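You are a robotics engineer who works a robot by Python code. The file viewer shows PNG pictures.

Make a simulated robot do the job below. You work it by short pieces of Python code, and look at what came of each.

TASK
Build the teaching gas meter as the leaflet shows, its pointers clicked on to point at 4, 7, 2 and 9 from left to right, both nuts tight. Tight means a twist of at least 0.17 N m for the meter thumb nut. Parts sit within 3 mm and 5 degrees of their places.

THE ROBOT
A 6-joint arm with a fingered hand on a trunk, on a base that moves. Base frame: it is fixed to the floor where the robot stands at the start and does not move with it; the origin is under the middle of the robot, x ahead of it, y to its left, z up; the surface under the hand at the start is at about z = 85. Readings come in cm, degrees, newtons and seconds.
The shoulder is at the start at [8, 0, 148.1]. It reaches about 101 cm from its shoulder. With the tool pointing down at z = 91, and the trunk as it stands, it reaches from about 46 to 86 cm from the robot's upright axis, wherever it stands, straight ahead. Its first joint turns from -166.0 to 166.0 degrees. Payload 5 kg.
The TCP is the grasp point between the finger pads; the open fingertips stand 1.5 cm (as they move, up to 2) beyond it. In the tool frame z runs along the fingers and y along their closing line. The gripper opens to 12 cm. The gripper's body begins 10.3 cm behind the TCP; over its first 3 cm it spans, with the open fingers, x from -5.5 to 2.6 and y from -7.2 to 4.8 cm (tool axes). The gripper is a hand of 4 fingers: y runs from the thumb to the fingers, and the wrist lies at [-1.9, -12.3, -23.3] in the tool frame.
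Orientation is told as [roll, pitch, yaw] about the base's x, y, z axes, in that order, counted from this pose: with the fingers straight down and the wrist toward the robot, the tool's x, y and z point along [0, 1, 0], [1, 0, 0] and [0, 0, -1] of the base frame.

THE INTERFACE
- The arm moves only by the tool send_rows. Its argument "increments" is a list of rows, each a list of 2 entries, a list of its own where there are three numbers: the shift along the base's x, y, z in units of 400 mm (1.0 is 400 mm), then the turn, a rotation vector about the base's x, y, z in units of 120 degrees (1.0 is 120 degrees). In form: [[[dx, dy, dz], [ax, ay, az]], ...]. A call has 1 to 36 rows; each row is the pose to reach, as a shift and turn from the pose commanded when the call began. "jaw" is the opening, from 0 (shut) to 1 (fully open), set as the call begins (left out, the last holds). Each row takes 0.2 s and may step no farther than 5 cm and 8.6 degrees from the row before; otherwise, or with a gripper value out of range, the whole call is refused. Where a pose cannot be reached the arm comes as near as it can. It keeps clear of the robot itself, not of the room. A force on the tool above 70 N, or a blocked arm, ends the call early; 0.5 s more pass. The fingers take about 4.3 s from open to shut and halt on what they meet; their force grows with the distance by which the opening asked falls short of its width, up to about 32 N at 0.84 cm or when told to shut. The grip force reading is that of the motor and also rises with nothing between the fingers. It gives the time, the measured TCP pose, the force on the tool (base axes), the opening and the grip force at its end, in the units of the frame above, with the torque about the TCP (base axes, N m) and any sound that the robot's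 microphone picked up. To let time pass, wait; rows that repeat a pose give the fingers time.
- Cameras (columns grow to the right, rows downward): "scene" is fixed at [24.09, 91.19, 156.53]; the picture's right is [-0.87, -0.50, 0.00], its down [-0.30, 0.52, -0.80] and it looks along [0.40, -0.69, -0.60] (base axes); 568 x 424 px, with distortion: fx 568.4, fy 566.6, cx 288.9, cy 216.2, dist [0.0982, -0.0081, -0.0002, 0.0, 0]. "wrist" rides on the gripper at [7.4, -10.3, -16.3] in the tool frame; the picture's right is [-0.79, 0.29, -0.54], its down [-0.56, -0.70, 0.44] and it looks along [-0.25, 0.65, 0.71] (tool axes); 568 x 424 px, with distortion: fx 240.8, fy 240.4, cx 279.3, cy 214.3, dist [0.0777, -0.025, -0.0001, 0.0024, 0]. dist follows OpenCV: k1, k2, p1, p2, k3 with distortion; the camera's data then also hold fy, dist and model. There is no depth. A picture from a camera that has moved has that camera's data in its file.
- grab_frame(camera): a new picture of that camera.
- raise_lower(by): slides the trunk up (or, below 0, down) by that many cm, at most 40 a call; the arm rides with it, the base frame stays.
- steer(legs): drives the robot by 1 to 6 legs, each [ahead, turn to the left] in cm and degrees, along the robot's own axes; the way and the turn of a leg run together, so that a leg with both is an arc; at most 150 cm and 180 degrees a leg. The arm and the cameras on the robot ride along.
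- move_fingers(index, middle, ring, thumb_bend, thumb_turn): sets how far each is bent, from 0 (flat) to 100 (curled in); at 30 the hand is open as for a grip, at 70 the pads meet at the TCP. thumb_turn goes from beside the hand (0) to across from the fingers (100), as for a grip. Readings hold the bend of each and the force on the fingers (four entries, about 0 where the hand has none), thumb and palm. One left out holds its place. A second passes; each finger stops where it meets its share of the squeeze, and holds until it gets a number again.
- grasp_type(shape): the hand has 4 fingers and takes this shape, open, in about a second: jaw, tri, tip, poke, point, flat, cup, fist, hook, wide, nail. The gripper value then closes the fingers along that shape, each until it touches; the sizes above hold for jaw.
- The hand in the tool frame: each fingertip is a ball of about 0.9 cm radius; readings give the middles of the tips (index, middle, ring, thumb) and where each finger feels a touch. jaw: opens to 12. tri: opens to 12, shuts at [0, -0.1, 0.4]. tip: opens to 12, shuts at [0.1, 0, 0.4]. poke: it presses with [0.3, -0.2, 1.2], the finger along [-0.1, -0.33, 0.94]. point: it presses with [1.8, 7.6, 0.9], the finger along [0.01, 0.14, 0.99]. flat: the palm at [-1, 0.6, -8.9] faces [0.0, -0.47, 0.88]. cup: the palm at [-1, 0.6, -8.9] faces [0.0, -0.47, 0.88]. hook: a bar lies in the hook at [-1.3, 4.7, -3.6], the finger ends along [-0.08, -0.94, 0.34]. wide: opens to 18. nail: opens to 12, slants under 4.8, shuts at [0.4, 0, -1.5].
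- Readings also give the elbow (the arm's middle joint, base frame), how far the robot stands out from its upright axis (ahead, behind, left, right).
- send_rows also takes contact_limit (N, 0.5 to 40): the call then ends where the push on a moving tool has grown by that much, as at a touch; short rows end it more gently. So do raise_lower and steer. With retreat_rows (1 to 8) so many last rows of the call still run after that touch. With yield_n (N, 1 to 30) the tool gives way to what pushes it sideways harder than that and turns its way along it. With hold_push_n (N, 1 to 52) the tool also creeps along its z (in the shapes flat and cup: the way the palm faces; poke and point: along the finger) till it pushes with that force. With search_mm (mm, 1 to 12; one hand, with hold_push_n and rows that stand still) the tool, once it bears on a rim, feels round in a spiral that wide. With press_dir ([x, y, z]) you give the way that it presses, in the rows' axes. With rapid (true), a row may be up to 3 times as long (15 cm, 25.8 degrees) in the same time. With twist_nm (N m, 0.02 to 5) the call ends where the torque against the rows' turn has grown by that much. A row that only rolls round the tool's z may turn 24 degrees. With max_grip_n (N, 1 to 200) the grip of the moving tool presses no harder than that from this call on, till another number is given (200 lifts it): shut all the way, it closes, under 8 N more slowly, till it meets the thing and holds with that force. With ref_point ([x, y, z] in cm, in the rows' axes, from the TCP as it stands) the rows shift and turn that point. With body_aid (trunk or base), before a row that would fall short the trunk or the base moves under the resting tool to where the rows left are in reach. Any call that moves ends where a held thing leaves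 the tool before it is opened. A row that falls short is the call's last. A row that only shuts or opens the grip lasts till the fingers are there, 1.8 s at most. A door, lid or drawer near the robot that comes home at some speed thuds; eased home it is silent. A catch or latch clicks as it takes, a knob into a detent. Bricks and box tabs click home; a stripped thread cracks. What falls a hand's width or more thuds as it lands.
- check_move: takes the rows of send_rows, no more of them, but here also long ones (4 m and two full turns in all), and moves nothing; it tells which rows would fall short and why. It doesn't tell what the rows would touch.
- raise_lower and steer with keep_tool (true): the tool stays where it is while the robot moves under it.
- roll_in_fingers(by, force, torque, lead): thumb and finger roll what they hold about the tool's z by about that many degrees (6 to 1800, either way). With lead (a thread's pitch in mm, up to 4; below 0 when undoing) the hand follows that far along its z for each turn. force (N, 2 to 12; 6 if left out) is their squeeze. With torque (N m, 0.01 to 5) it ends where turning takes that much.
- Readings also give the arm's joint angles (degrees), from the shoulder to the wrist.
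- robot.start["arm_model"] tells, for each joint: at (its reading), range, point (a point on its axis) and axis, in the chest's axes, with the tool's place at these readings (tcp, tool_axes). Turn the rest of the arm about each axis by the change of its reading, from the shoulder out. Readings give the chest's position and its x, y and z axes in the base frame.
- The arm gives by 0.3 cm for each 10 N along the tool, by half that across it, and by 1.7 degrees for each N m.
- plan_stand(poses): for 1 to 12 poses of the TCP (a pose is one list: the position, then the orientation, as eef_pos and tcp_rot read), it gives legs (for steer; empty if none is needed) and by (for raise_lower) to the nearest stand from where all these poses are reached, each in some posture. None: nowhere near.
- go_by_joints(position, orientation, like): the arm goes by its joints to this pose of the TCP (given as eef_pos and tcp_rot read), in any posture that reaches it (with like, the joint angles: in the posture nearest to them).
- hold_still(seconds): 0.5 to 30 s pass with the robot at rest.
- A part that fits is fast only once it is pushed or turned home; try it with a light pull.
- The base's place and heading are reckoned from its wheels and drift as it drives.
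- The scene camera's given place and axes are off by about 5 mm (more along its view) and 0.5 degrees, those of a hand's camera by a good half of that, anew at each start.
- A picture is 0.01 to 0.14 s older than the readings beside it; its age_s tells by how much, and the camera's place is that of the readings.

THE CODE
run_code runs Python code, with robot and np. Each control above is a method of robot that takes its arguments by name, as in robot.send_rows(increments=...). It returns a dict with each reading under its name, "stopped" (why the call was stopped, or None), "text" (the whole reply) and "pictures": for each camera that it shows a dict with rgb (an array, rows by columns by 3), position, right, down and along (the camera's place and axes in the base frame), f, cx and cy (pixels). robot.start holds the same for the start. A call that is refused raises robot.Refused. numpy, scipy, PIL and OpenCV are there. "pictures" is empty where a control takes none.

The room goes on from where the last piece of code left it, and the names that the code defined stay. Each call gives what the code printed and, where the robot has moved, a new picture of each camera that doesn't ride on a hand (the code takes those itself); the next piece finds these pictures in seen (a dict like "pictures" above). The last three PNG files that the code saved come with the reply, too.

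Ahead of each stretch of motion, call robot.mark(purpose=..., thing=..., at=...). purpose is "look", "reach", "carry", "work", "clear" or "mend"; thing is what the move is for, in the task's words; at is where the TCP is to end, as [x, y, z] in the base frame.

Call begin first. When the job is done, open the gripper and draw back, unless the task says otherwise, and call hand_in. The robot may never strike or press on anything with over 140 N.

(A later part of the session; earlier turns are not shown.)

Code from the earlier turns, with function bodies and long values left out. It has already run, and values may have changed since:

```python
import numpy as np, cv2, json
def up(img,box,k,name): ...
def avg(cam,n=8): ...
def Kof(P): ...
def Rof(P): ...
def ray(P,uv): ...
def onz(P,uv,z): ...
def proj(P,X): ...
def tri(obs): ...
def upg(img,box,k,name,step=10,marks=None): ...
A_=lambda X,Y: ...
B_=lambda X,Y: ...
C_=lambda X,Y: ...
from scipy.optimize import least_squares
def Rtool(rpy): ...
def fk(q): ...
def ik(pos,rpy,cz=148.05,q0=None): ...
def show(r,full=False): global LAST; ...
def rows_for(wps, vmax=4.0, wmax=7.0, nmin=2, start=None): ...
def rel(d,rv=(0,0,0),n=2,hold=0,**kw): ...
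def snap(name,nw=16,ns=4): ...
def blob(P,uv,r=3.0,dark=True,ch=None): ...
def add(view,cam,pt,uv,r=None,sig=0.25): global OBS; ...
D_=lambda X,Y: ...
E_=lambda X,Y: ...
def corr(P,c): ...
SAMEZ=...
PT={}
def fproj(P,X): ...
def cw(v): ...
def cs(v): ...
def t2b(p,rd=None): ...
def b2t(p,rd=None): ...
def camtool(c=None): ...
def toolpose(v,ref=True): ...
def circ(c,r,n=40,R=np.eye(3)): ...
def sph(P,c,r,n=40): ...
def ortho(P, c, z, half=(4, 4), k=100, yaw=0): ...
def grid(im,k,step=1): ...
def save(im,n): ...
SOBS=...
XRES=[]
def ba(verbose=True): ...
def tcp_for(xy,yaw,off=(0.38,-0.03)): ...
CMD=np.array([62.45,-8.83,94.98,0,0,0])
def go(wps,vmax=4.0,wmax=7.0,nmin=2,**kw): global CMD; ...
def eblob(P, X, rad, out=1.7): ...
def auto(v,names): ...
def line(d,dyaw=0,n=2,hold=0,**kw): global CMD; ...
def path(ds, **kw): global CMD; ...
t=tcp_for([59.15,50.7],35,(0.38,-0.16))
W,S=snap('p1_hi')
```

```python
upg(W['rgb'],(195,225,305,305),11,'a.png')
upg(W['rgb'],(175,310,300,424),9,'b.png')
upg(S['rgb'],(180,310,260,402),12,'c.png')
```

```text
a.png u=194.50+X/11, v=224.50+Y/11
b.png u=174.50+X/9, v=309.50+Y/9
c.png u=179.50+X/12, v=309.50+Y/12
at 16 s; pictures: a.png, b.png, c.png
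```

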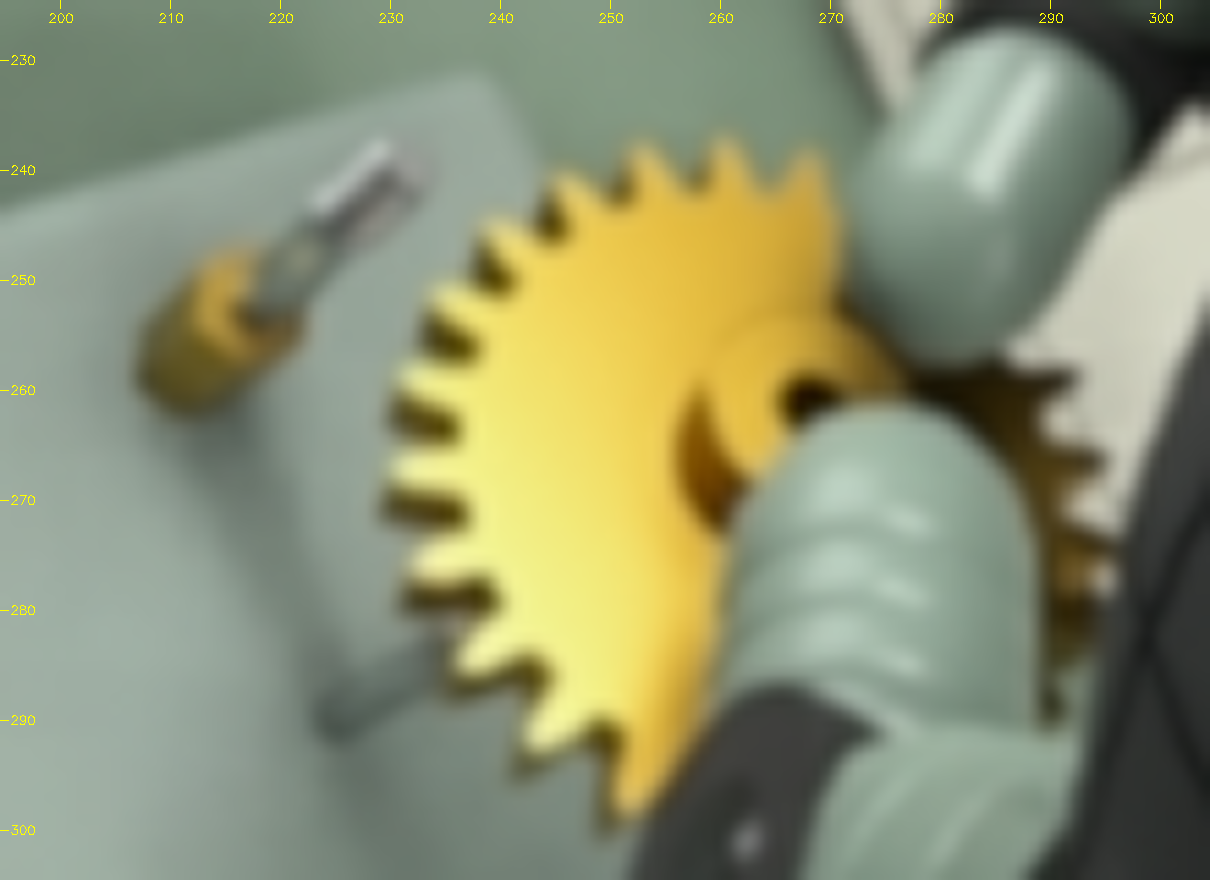

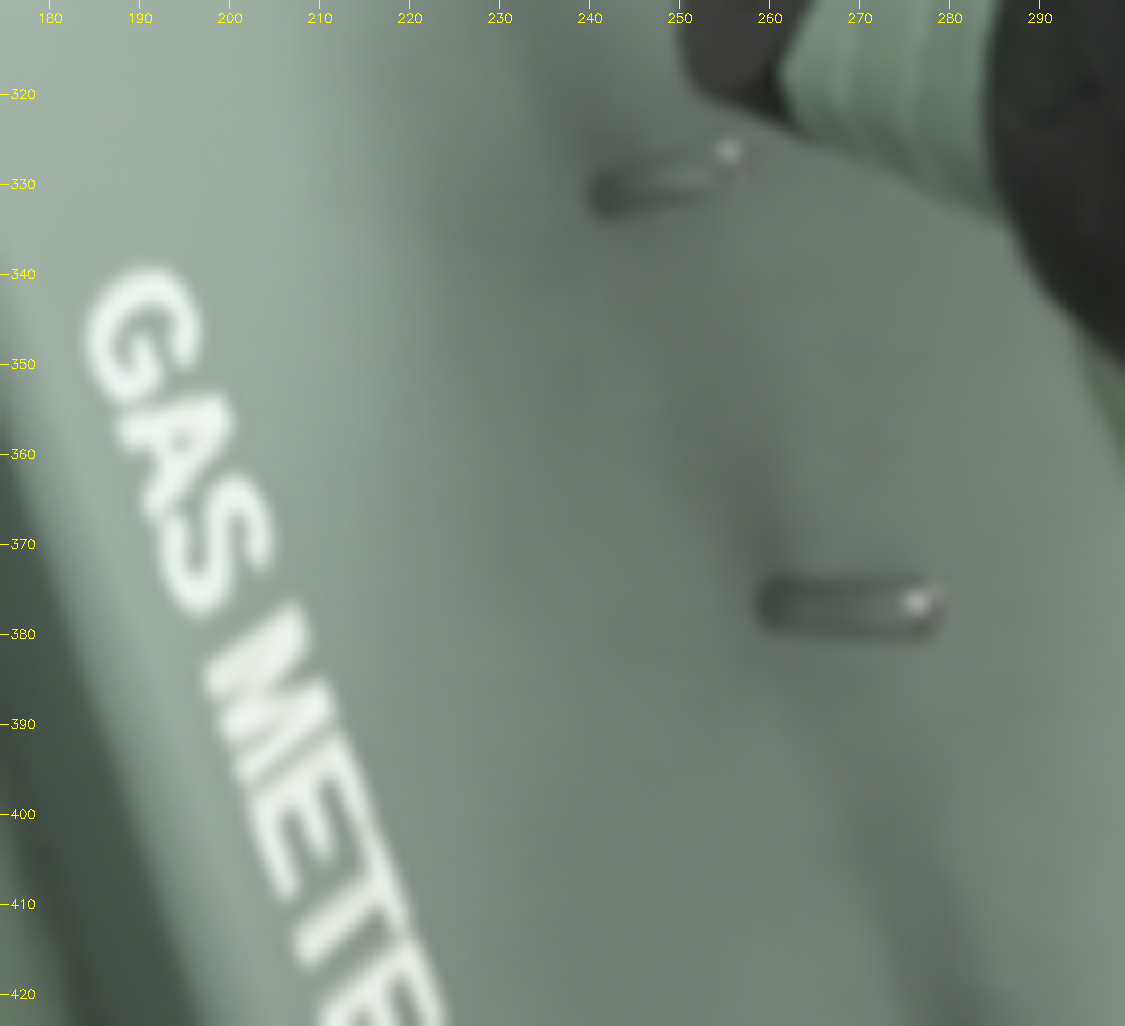

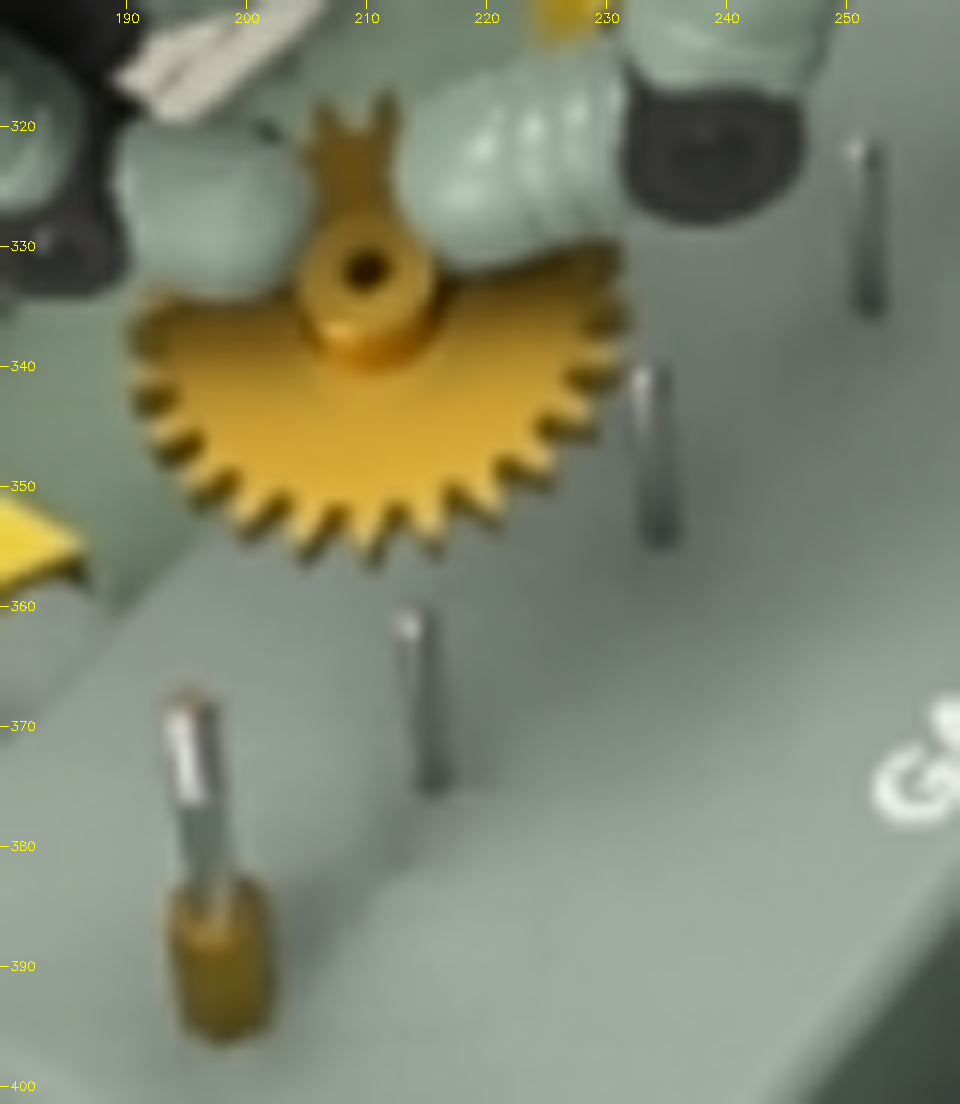

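```python
F=lambda u0,v0,k:(lambda X,Y:(u0+X/k,v0+Y/k))
a_=F(194.5,224.5,11);b_=F(174.5,309.5,9);c_=F(179.5,309.5,12);d_=F(149.5,269.5,7);e_=F(-.5,119.5,9)
for k,uv in dict(studL=a_(400,168),colL=a_(250,302),baseL=a_(188,368),pb1=a_(335,718),pb2=b_(607,196),pt2=b_(730,160),pb3=b_(775,603),pt3=b_(920,607)).items(): add('p1_hi',0,k,uv,None,.45)
for k,uv in dict(studL=c_(189,708),colL=c_(218,908),baseL=c_(227,1008),pt1=c_(413,622),pb1=c_(433,780),pt2=c_(647,378),pb2=c_(660,534),pt3=c_(862,151),pb3=c_(870,306),pt4=d_(829,243),pb4=d_(831,335),colR=d_(920,188),baseR=d_(920,236),studR=d_(920,78)).items(): add('p1_hi',1,k,uv,None,.3)
add('start',0,'colR',e_(83,553),None,.5);add('start',0,'baseR',e_(113,612),None,.6)
SP={'L':10.3,'1':6.6,'2':2.2,'3':-2.2,'4':-6.6,'R':-10.3}
def meter_res(D):
    c=(D['colL'][:2]+D['colR'][:2])/2;u=D['colL'][:2]-D['colR'][:2];L=np.linalg.norm(u);u=u/L;o=[]
    for n,s in [('studL',L/2),('baseL',L/2),('studR',-L/2),('baseR',-L/2)]+[(p+i,SP[i]) for p in('pb','pt') for i in '1234']: o+=list((D[n][:2]-c-u*s)/.01)
    o+=[(np.linalg.norm(D['holeL']-D['holeR'])-L)/.02,(np.linalg.norm(D['hole1']-D['hole4'])-13.2)/.02]
    return np.array(o)
XRES[:]=[meter_res]
SAMEZ+= [('studL','studR'),('colL','colR'),('baseL','baseR'),('baseL','pb1'),('pb1','pb2'),('pb2','pb3'),('pb3','pb4'),('pt1','pt2'),('pt2','pt3'),('pt3','pt4')]
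SOBS+=[('p1_hi',[0.45,1.15,-1.52],c_(225,212),.8),('p1_hi',[0.33,-1.62,-1.65],c_(482,178),.8),('g1_lo',[0.38,2.27,-1.5],(324.5+28.5,139.5+38.0),.8),('g1_lo',[0.37,-2.38,-1.55],(324.5+48.9,139.5+43.8),.8)]
ba(['studL','colL','baseL','pt1','pb1','pt2','pt3','pt4','colR','studR','brass2','white1','white2','hole1'])
tw=[a_(*p) for p in [(812,148),(727,138),(644,143),(565,172),(492,218),(438,290),(402,375),(392,470),(412,568),(458,667),(532,748),(628,818)]]
tw2=[a_(*p) for p in [(1110,460),(1080,372)]]
ts=[c_(*p) for p in [(129,372),(146,432),(183,484),(237,524),(299,548),(367,553),(437,545),(502,518),(558,477),(603,422),(626,360)]]
ts2=[c_(*p) for p in [(387,92),(322,97)]]
def fitgear(v,obs,holes,rad,x0,hh=1.0,fitr=True):
    cams=(cw(v),cs(v))
    def f(x):
        c=x[:3];n=np.r_[x[3:5],1];n/=np.linalg.norm(n);o=[]
        for ci,uvs in obs:
            P=cams[ci];d=ray(P,uvs);X=P['position']+d*(((c-P['position'])@n)/(d@n))[:,None];o+=list((np.linalg.norm(X-c,axis=1)-x[5])/.04)
        for ci,uv in holes: o+=list((fproj(cams[ci],c+n*x[6])[0]-uv)/.3)
        return np.r_[o,(x[5]-rad)/.05,(x[6]-hh)/.1]
    r=least_squares(f,np.r_[x0,0,0,rad,hh]);x=r.x;n=np.r_[x[3:5],1];n/=np.linalg.norm(n)
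    print('cost',r.cost.round(1),'c',x[:3].round(2),'n',n.round(3),'r,h',x[5:].round(2),'sd',np.sqrt(np.diag(np.linalg.inv(r.jac.T@r.jac))).round(3))
    p,R=toolpose(v);print('tool: c',((x[:3]-p)@R).round(2),'n',(n@R).round(3))
    return x[:3],n
c,n=fitgear('p1_hi',[(0,tw+tw2),(1,ts+ts2)],[(0,a_(810,403)),(1,c_(366,269))],2.78,[59.2,50.8,98])
```

```text
w [ 0.41 -0.03  0.19 -0.29 -0.11  0.12] sd [0.07 0.07 0.11 0.14 0.16 0.11] s [ 0.38 -0.44 -0.28 -0.17  0.09  0.45] cost 22.1 n 82
start [0.01 0.04 0.03 0.02 0.   0.  ]
g1_hi [ 0.01  0.03 -0.01  0.05 -0.04  0.02]
g1_lo [-0.03 -0.04 -0.05 -0.06  0.07  0.02]
p1_hi [ 0.04  0.03  0.02  0.01 -0.04 -0.03]
baseL [59.08 54.49 89.7 ] [0.09 0.08 0.11] [0.3, 0.3]
brass2 [ 66.93 -17.17  87.66] [0.18 0.28 0.13] [0.0]
colL [59.08 54.49 91.38] [0.09 0.08 0.11] [0.5, 0.4]
colR [58.05 33.92 91.38] [0.08 0.08 0.11] [0.3, 0.3]
hole1 [54.19  0.92 86.36] [0.07 0.08 0.1 ] [0.2, 0.2, 0.1, 0.1]
pb1 [58.9 50.8 89.7] [0.09 0.08 0.11] [0.2, 0.1]
pt1 [58.9 50.8 92.6] [0.09 0.08 0.11] [0.2]
pt2 [58.68 46.4  92.6 ] [0.08 0.08 0.11] [0.1, 0.1]
pt3 [58.46 42.01 92.6 ] [0.08 0.08 0.11] [0.3, 0.1]
pt4 [58.24 37.61 92.6 ] [0.08 0.08 0.11] [0.2]
studL [59.08 54.49 94.9 ] [0.09 0.08 0.11] [0.4, 0.4]
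studR [58.05 33.92 94.9 ] [0.08 0.08 0.11] [0.3, 0.5]
white1 [66.   -1.32 87.71] [0.07 0.09 0.11] [0.2, 0.0, 0.1, 0.1]
white2 [69.17 -8.62 87.7 ] [0.09 0.1  0.11] [0.2, 0.1]
cost 10.8 c [58.99 50.79 97.8 ] n [-0.161  0.215  0.963] r,h [2.83 1.1 ] sd [0.023 0.014 0.033 0.017 0.011 0.014 0.049]
tool: c [ 0.53 -0.33  0.41] n [ 0.268 -0.006 -0.964]
at 16 s; pictures: none, as the robot has not moved
```

```python
bot=c-n*0.6;d=PT['pt1']+[0,0,0.1+0.45]-bot;print(d)
go([[CMD[0]+d[0],CMD[1]+d[1],CMD[2]+d[2],35]],vmax=1.2)
W,S=snap('p1_lo')
upg(W['rgb'],(205,195,305,305),11,'a.png')
upg(W['rgb'],(175,290,340,424),7,'b.png',marks=fproj(cw('p1_lo'),[PT[k] for k in('pb2','pb3','pt2','pt3')]))
upg(S['rgb'],(180,325,260,402),13,'c.png')
```

```text
[-0.19054173  0.13581818 -4.0645073 ]
t: 17.7; eef_pos: [59.34, 50.7, 93.91]; tcp_rot: [-0.2, 0.2, 35.0]; contact_force: [0.3, -0.1, -1.9]; ft_torque: [0.03, -0.02, 0.0]; width: 0.7; grasp_force: 10.0; bend: [74.0, 100.0, 100.0, 48.0, 100.0]; finger forces: [7.1, 0.1, 0.0, 0.1, 7.1, 0.0]; fingertips: [[0.49, 1.12, -1.52], [-1.1, -0.28, -6.9], [-3.29, -0.51, -7.78], [0.31, -1.64, -1.68]]; touch: [[0.54, 0.49, -0.64], -, -, [0.41, -1.0, -0.67]]; joints allow a turn about the tool's z of: [60.0, -60.0] | stopped: None
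cmd [59.31 50.62 93.94  0.    0.   35.  ] meas-cmd [ 0.03  0.08 -0.03 -0.2   0.2   0.  ]
a.png u=204.50+X/11, v=194.50+Y/11
b.png u=174.50+X/7, v=289.50+Y/7
c.png u=179.50+X/13, v=324.50+Y/13
at 18 s; pictures: scene, a.png, b.png, c.png
```

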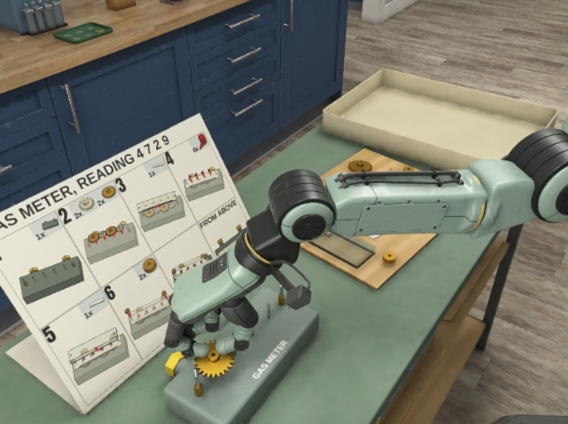

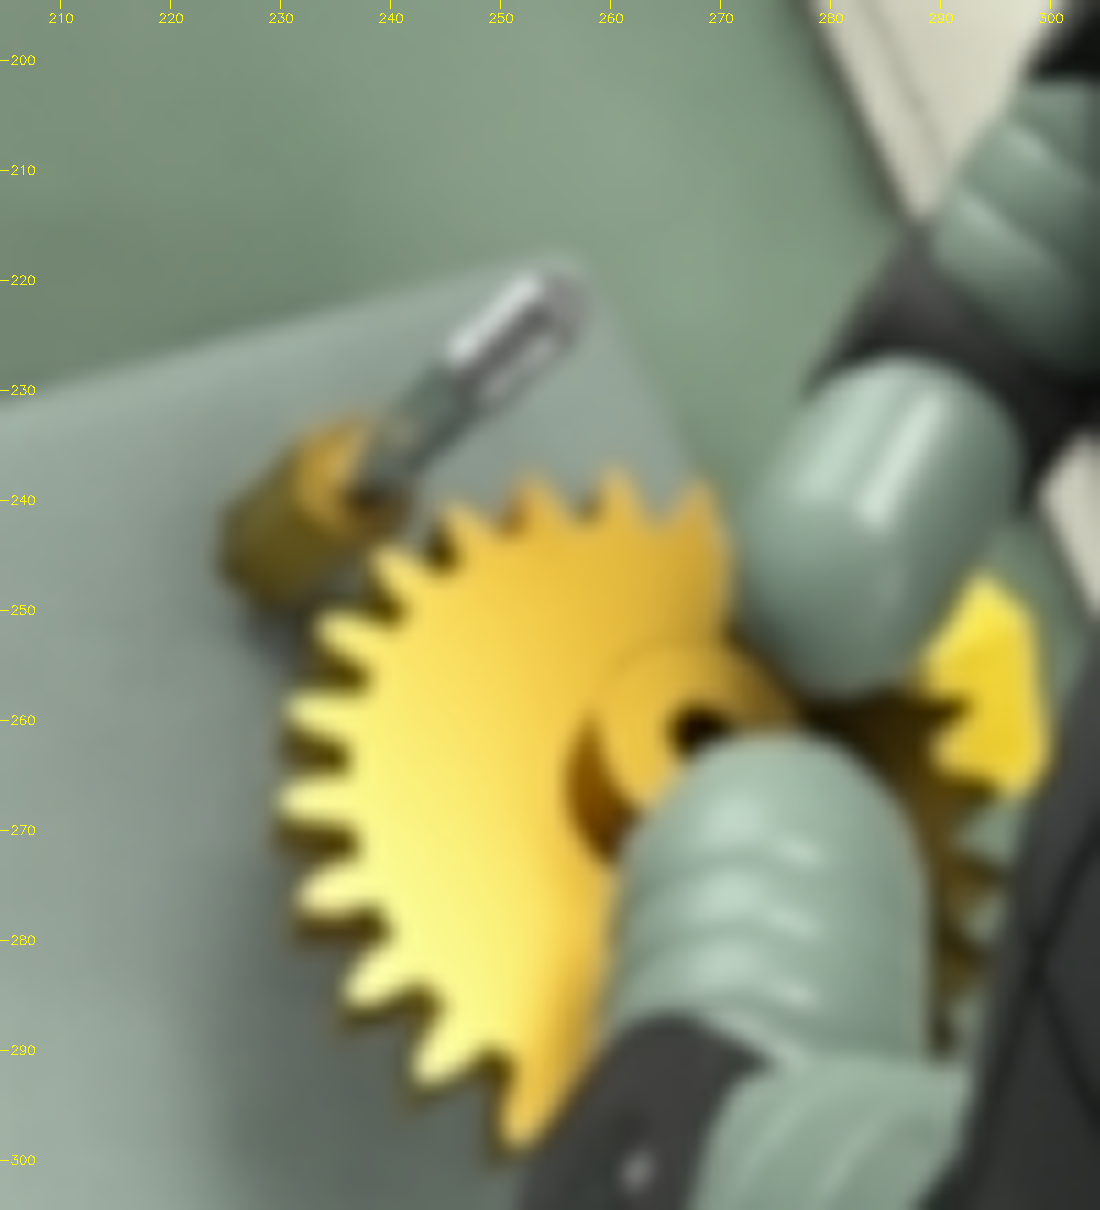

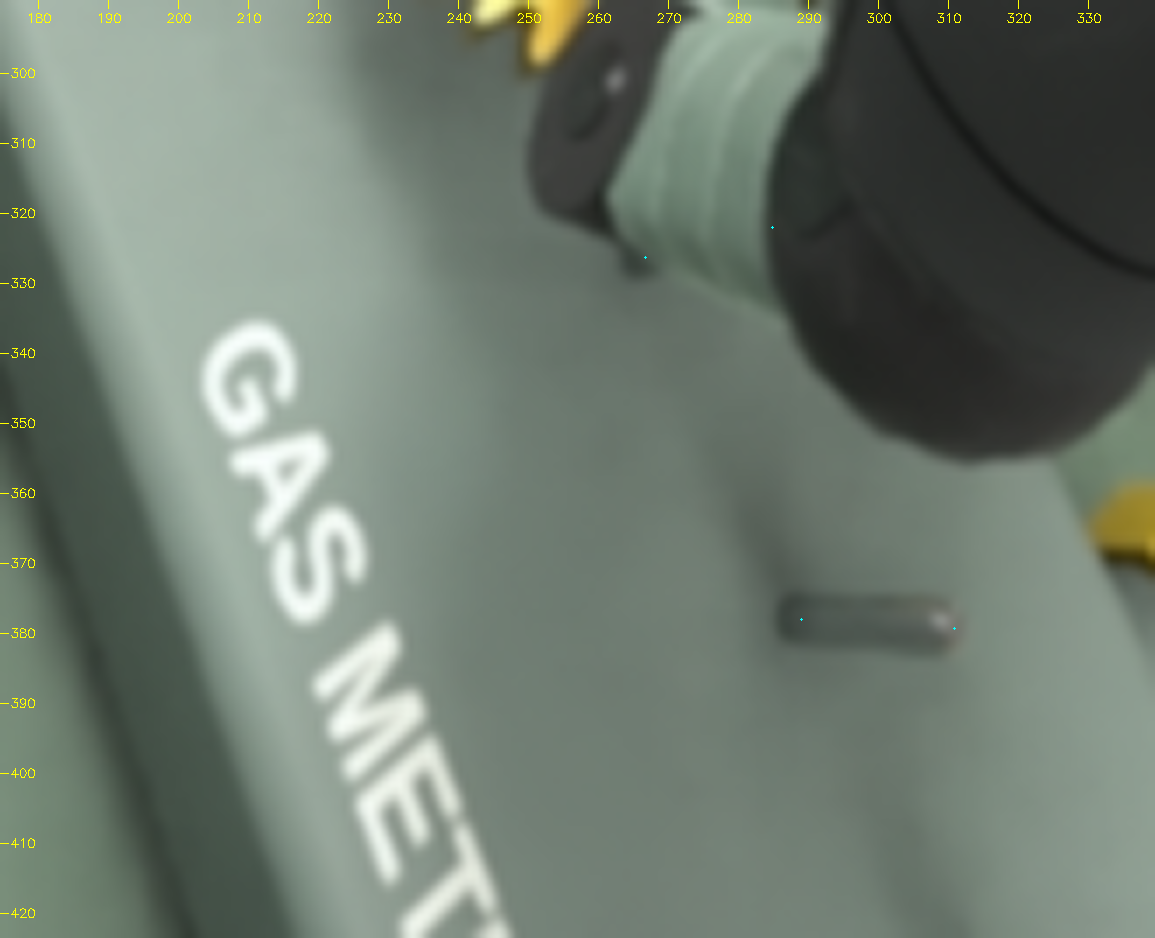

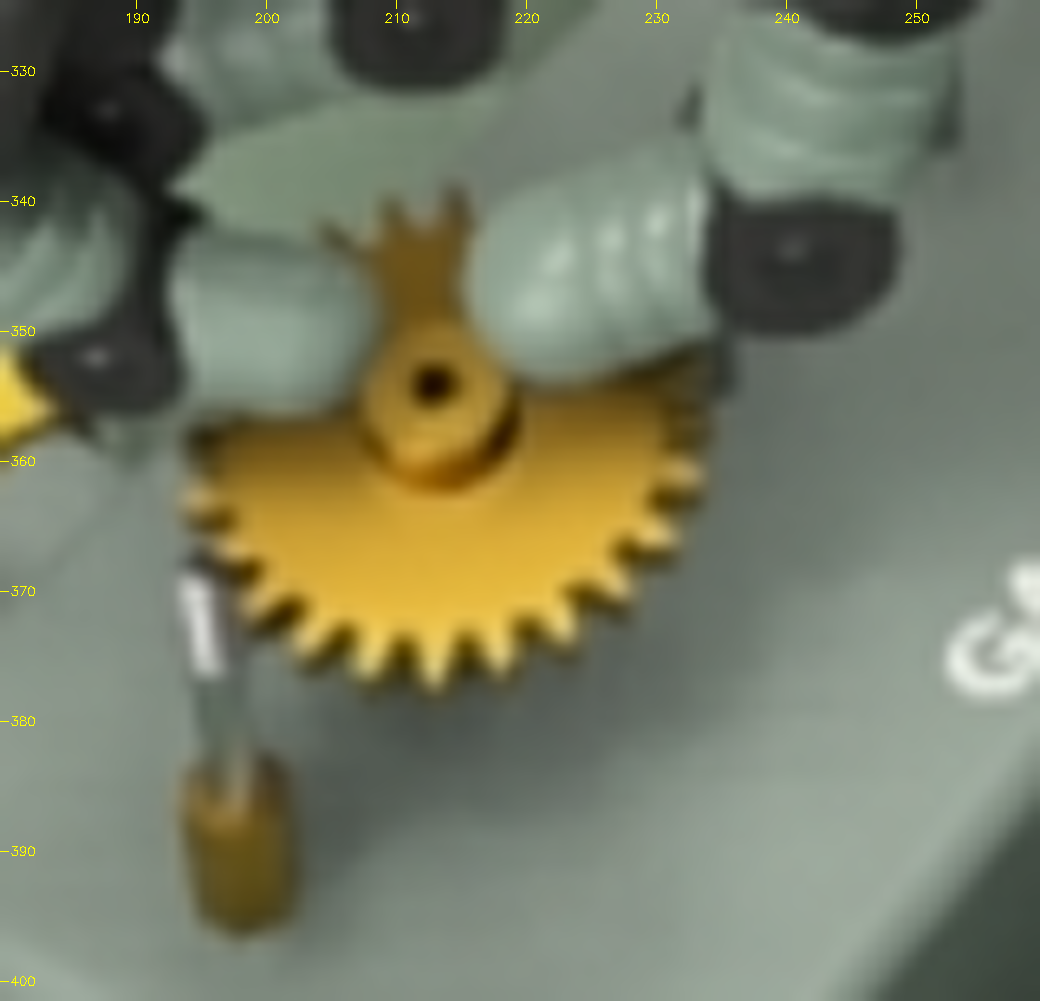

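```python
a2=F(204.5,194.5,11);b2=F(174.5,289.5,7);c2=F(179.5,324.5,13)
for k,uv in dict(studL=a2(548,308),colL=a2(355,478),baseL=a2(272,553),pb2=b2(640,256),pb3=b2(796,617),pt3=b2(940,624)).items(): add('p1_lo',0,k,uv,None,.45)
ba(['colL','pt1','pb1'])
ts=[c2(*p) for p in [(184,502),(211,557),(243,614),(297,655),(364,678),(433,686),(504,675),(575,643),(632,598),(675,540),(699,476)]]+[c2(456,186),c2(392,197),c2(325,222)]
c,n=fitgear('p1_lo',[(0,tw+tw2),(1,ts)],[(0,a2(698,733)),(1,c2(434,383))],2.8,[59,50.8,93.8])
for th in(.5,.6,.7): print(PT['pt1']-(c-n*th))
def frame(n):
    a=np.cross([0,1,0],n);a/=np.linalg.norm(a);return np.c_[a,np.cross(n,a),n]
mk=np.r_[circ(c,2.8,60,frame(n)),circ(c-n*.6,2.8,60,frame(n)),circ(c,.8,20,frame(n)),circ(c+n,.8,20,frame(n))]
upg(W['rgb'],(220,225,305,305),13,'a.png',marks=fproj(cw('p1_lo'),mk))
upg(S['rgb'],(185,330,245,385),16,'c.png',marks=fproj(cs('p1_lo'),mk))
```

```text
w [ 0.44 -0.03  0.16 -0.31 -0.1   0.1 ] sd [0.07 0.07 0.1  0.14 0.15 0.1 ] s [ 0.42 -0.41 -0.3  -0.2   0.11  0.44] cost 26.7 n 88
g1_hi [ 0.    0.03 -0.01  0.05 -0.03  0.03]
g1_lo [-0.03 -0.04 -0.04 -0.06  0.08  0.02]
p1_hi [ 0.01  0.03  0.02  0.01 -0.03 -0.02]
p1_lo [ 0.07 -0.   -0.02  0.01 -0.05 -0.03]
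colL [59.05 54.51 91.41] [0.09 0.07 0.11] [0.5, 0.4, 0.2]
pb1 [58.87 50.81 89.73] [0.08 0.07 0.1 ] [0.2, 0.1]
pt1 [58.87 50.81 92.61] [0.08 0.07 0.1 ] [0.3]
cost 4.7 c [58.72 50.99 93.7 ] n [-0.154  0.215  0.964] r,h [2.8  1.06] sd [0.024 0.014 0.034 0.017 0.011 0.014 0.05 ]
tool: c [ 0.55 -0.36  0.3 ] n [ 0.263 -0.003 -0.965]
[ 0.07077537 -0.06756323 -0.60717561]
[ 0.05536395 -0.04609484 -0.51073083]
[ 0.03995252 -0.02462646 -0.41428604]
a.png u=219.50+X/13, v=224.50+Y/13
c.png u=184.50+X/16, v=329.50+Y/16
at 18 s; pictures: a.png, c.png
```

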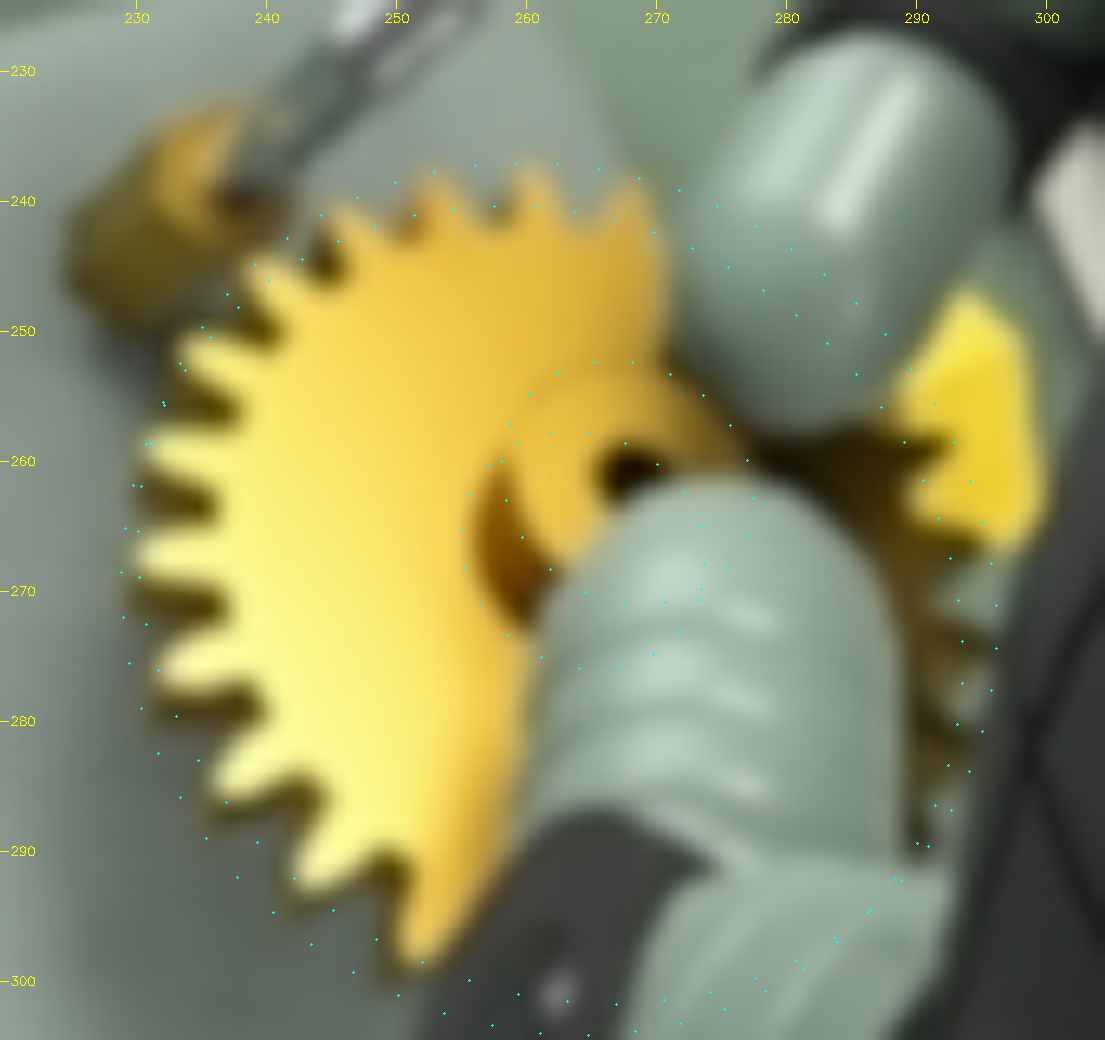

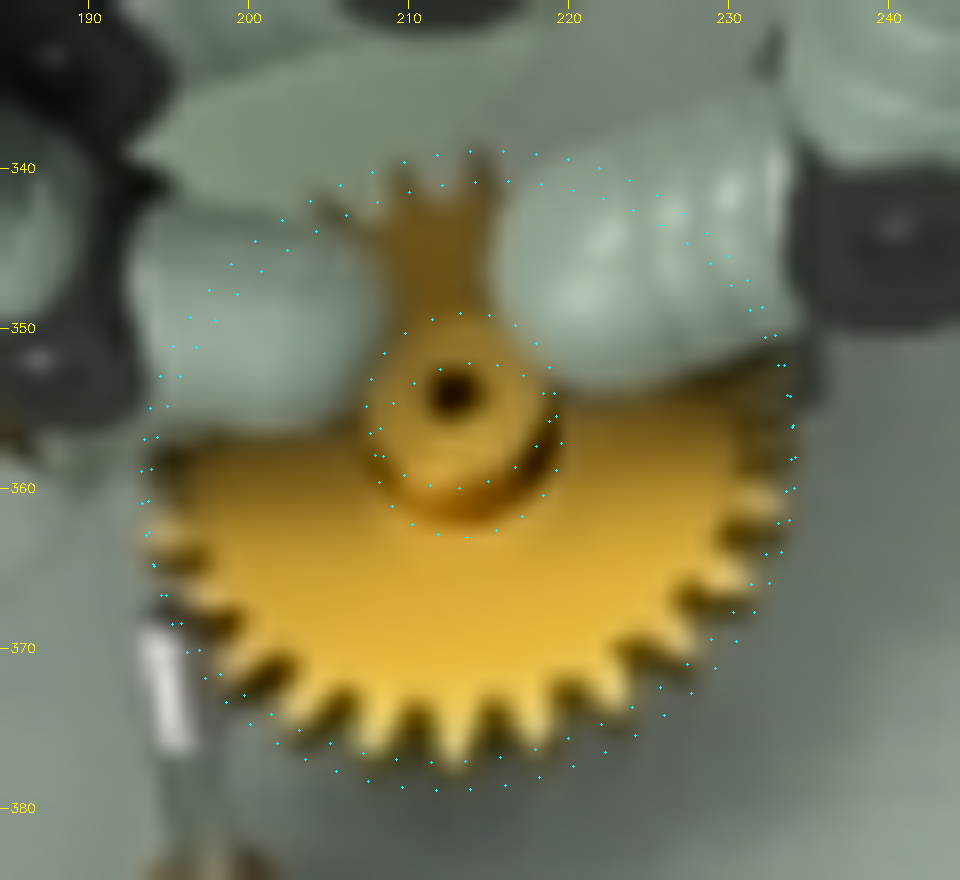

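```python
rows=[]
for z in np.arange(.2,2.21,.2):
    f=np.clip((z-.75)/.65,0,1);rows.append([.07+.23*f,-.06-.32*f,-z,0])
r=path(rows,contact_limit=3)
W,S=snap('p1_in',8,2)
upg(W['rgb'],(205,195,305,305),9,'a.png')
upg(S['rgb'],(180,325,260,402),11,'c.png')
```

```text
t: 19.4; eef_pos: [59.31, 50.5, 93.3]; tcp_rot: [-0.2, 0.1, 35.0]; contact_force: [-3.8, -3.4, 0.2]; ft_torque: [0.03, -0.04, 0.0]; width: 0.01; grasp_force: 9.9; bend: [77.0, 100.0, 100.0, 49.0, 100.0]; finger forces: [0.0, 0.0, 0.0, 0.0, 0.1, 0.1]; fingertips: [[0.71, 0.35, -1.63], [-1.1, -0.28, -6.9], [-3.29, -0.51, -7.78], [0.26, -1.22, -1.65]]; joints allow a turn about the tool's z of: [60.0, -60.0]; stopped in row 6: the force on the tool changed by as much as was asked; the commanded pose now lies on the row's line, as far along as the tool got | stopped: stopped in row 6: the force on the tool changed by as much as was asked; the commanded pose now lies on the row's line, as far along as the tool got
cmd [59.61 50.24 93.3   0.    0.   35.  ] meas-cmd [-0.3   0.26  0.   -0.2   0.1   0.  ]
a.png u=204.50+X/9, v=194.50+Y/9
c.png u=179.50+X/11, v=324.50+Y/11
at 19 s; pictures: scene, a.png, c.png
```

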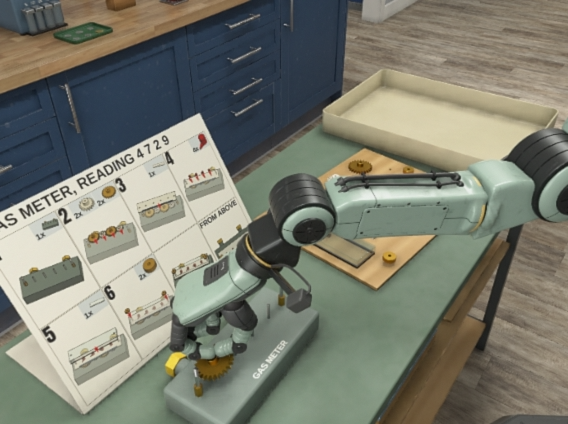

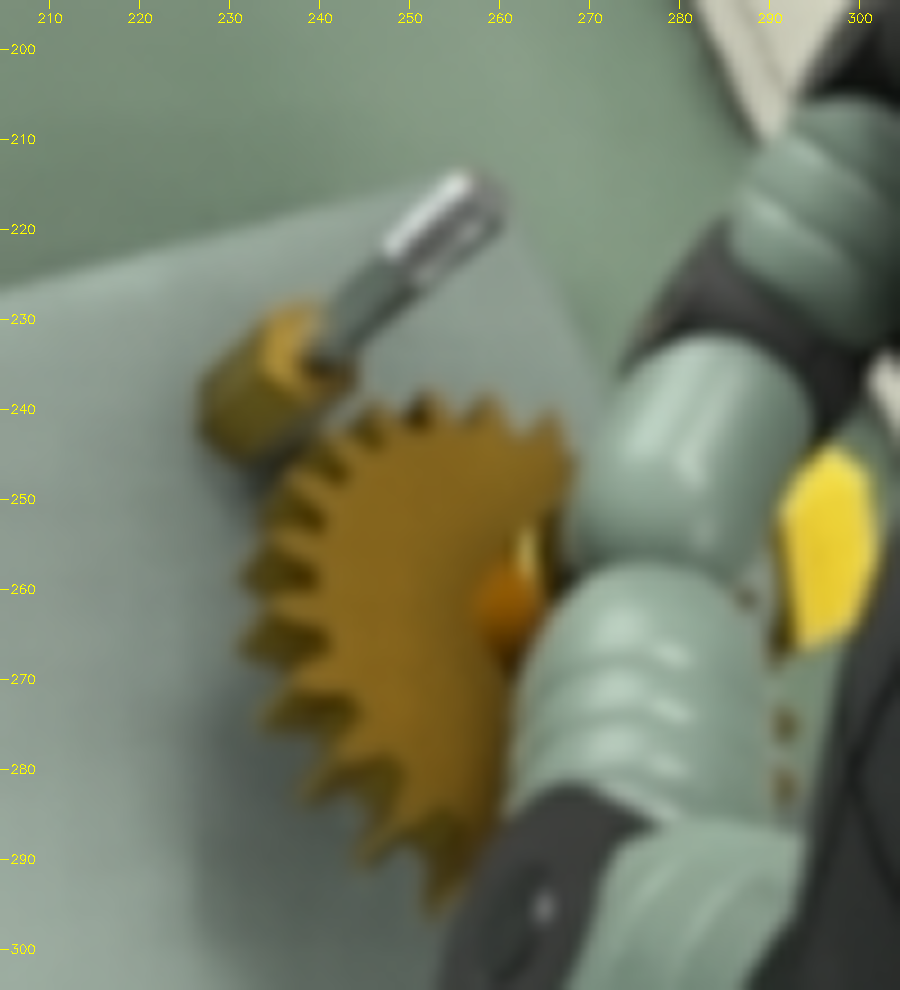

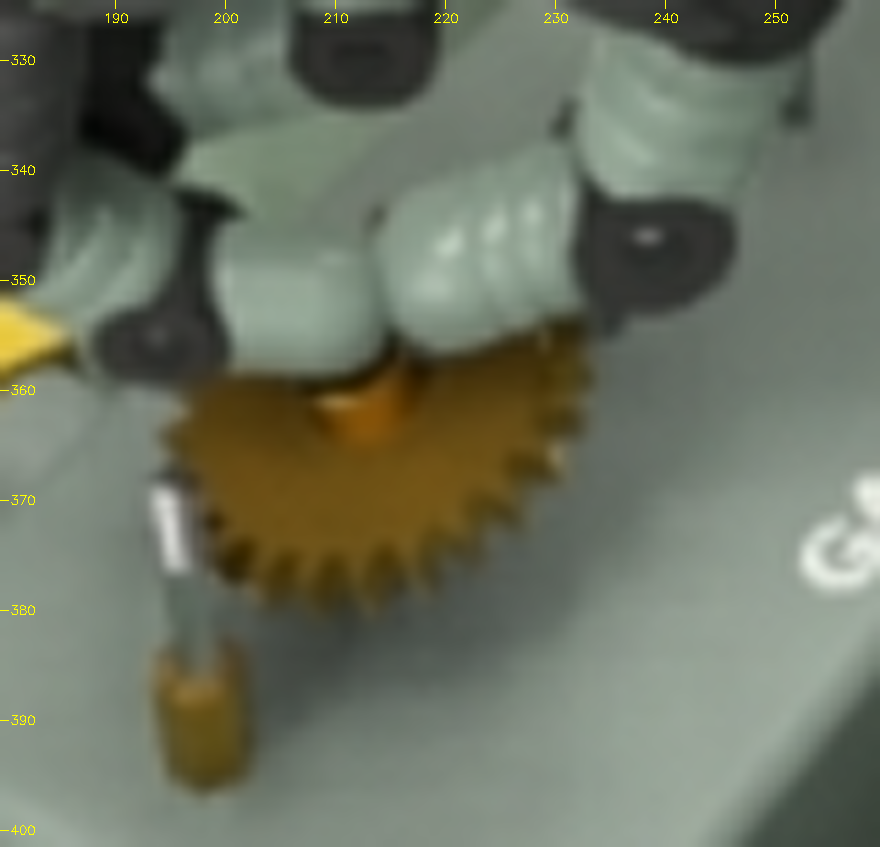

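```python
W,S=snap('p1_in')
a3=F(204.5,194.5,9);c3=F(179.5,324.5,11)
for k,uv in dict(studL=a3(475,203),colL=a3(308,350),baseL=a3(243,418)).items(): add('p1_in',0,k,uv,None,.45)
ba(['pt1'])
tw=[a3(*p) for p in [(555,412),(488,398),(430,393),(375,402),(328,430),(295,467),(272,513),(265,570),(272,633),(295,700),(338,765),(388,830),(790,722),(790,785)]]
ts=[c3(*p) for p in [(163,432),(267,590),(320,598),(378,595),(432,578),(482,548),(525,515),(560,470),(585,420),(593,370)]]
c,n=fitgear('p1_in',[(0,tw),(1,ts)],[],2.8,[59,50.8,93.])
mk=np.r_[circ(c,2.8,60,frame(n)),circ(c-n*.5,2.8,60,frame(n)),circ(c,.8,20,frame(n)),circ(c+n,.8,20,frame(n))]
upg(W['rgb'],(220,225,305,305),13,'a.png',marks=fproj(cw('p1_in'),mk))
upg(S['rgb'],(185,330,245,385),16,'c.png',marks=fproj(cs('p1_in'),mk))
print(c-.5*n-PT['pt1'])
```

```text
w [ 0.45 -0.02  0.17 -0.32 -0.08  0.11] sd [0.06 0.07 0.1  0.14 0.15 0.1 ] s [ 0.45 -0.38 -0.32 -0.2   0.12  0.47] cost 27.8 n 91
g1_lo [-0.04 -0.04 -0.04 -0.06  0.08  0.03]
p1_hi [-0.01  0.04  0.02  0.01 -0.01 -0.03]
p1_lo [ 0.05  0.   -0.02  0.02 -0.03 -0.03]
p1_in [ 0.06 -0.02  0.01 -0.02 -0.04 -0.01]
pt1 [58.85 50.82 92.59] [0.08 0.06 0.1 ] [0.3]
cost 40.6 c [58.86 50.91 92.87] n [0.116 0.22  0.969] r,h [2.79 1.  ] sd [0.032 0.022 0.052 0.015 0.013 0.022 0.1  ]
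tool: c [ 0.54 -0.18  0.44] n [ 0.113  0.224 -0.968]
a.png u=219.50+X/13, v=224.50+Y/13
c.png u=184.50+X/16, v=329.50+Y/16
[-0.0446516  -0.02166858 -0.20229732]
at 19 s; pictures: a.png, c.png
```

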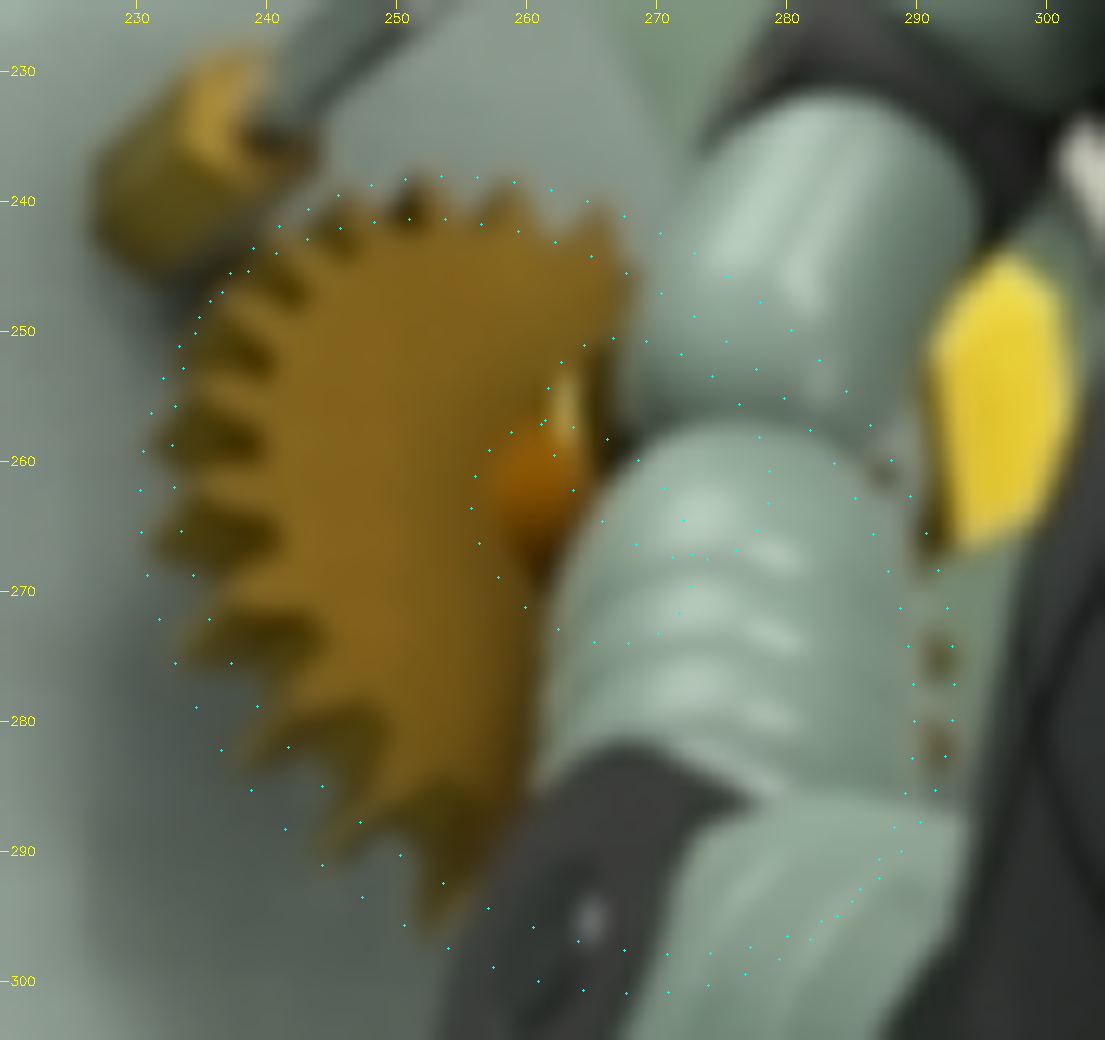

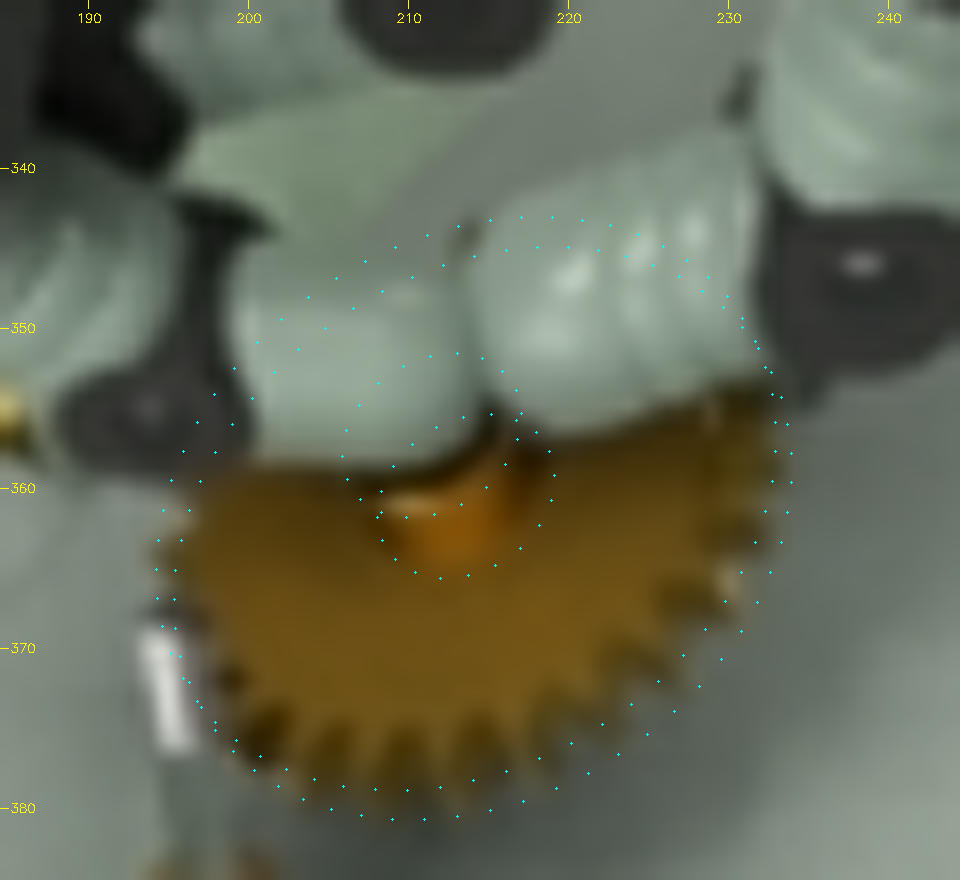

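```python
CMD[:2]=[59.38,50.56]
robot.mark(purpose='mend',thing='brass gear',at=[59.2,50.2,92.85])
r=path([[0,0,-.1,0],[-.03,-.06,-.18,0],[-.07,-.13,-.25,0],[-.11,-.21,-.32,0],[-.15,-.29,-.39,0],[-.18,-.35,-.45,0]],contact_limit=6)
W,S=snap('p1_nudge',8,2)
upg(W['rgb'],(205,195,305,305),9,'a.png')
upg(S['rgb'],(180,325,260,402),11,'c.png')
```

```text
t: 20.9; eef_pos: [59.27, 50.34, 93.14]; tcp_rot: [-0.2, -0.1, 35.1]; contact_force: [-2.5, -1.4, 4.9]; ft_torque: [0.02, 0.0, 0.02]; width: 0.01; grasp_force: 10.1; bend: [77.0, 100.0, 100.0, 52.0, 100.0]; finger forces: [0.1, 0.1, 0.0, 0.0, 0.0, 0.0]; fingertips: [[0.59, 0.31, -1.61], [-1.14, -0.14, -6.92], [-3.29, -0.51, -7.78], [0.33, -1.13, -1.65]]; joints allow a turn about the tool's z of: [60.0, -60.0] | stopped: None
cmd [59.2  50.21 92.85  0.    0.   35.  ] meas-cmd [ 0.07  0.13  0.29 -0.2  -0.1   0.1 ]
a.png u=204.50+X/9, v=194.50+Y/9
c.png u=179.50+X/11, v=324.50+Y/11
at 21 s; pictures: scene, a.png, c.png
```

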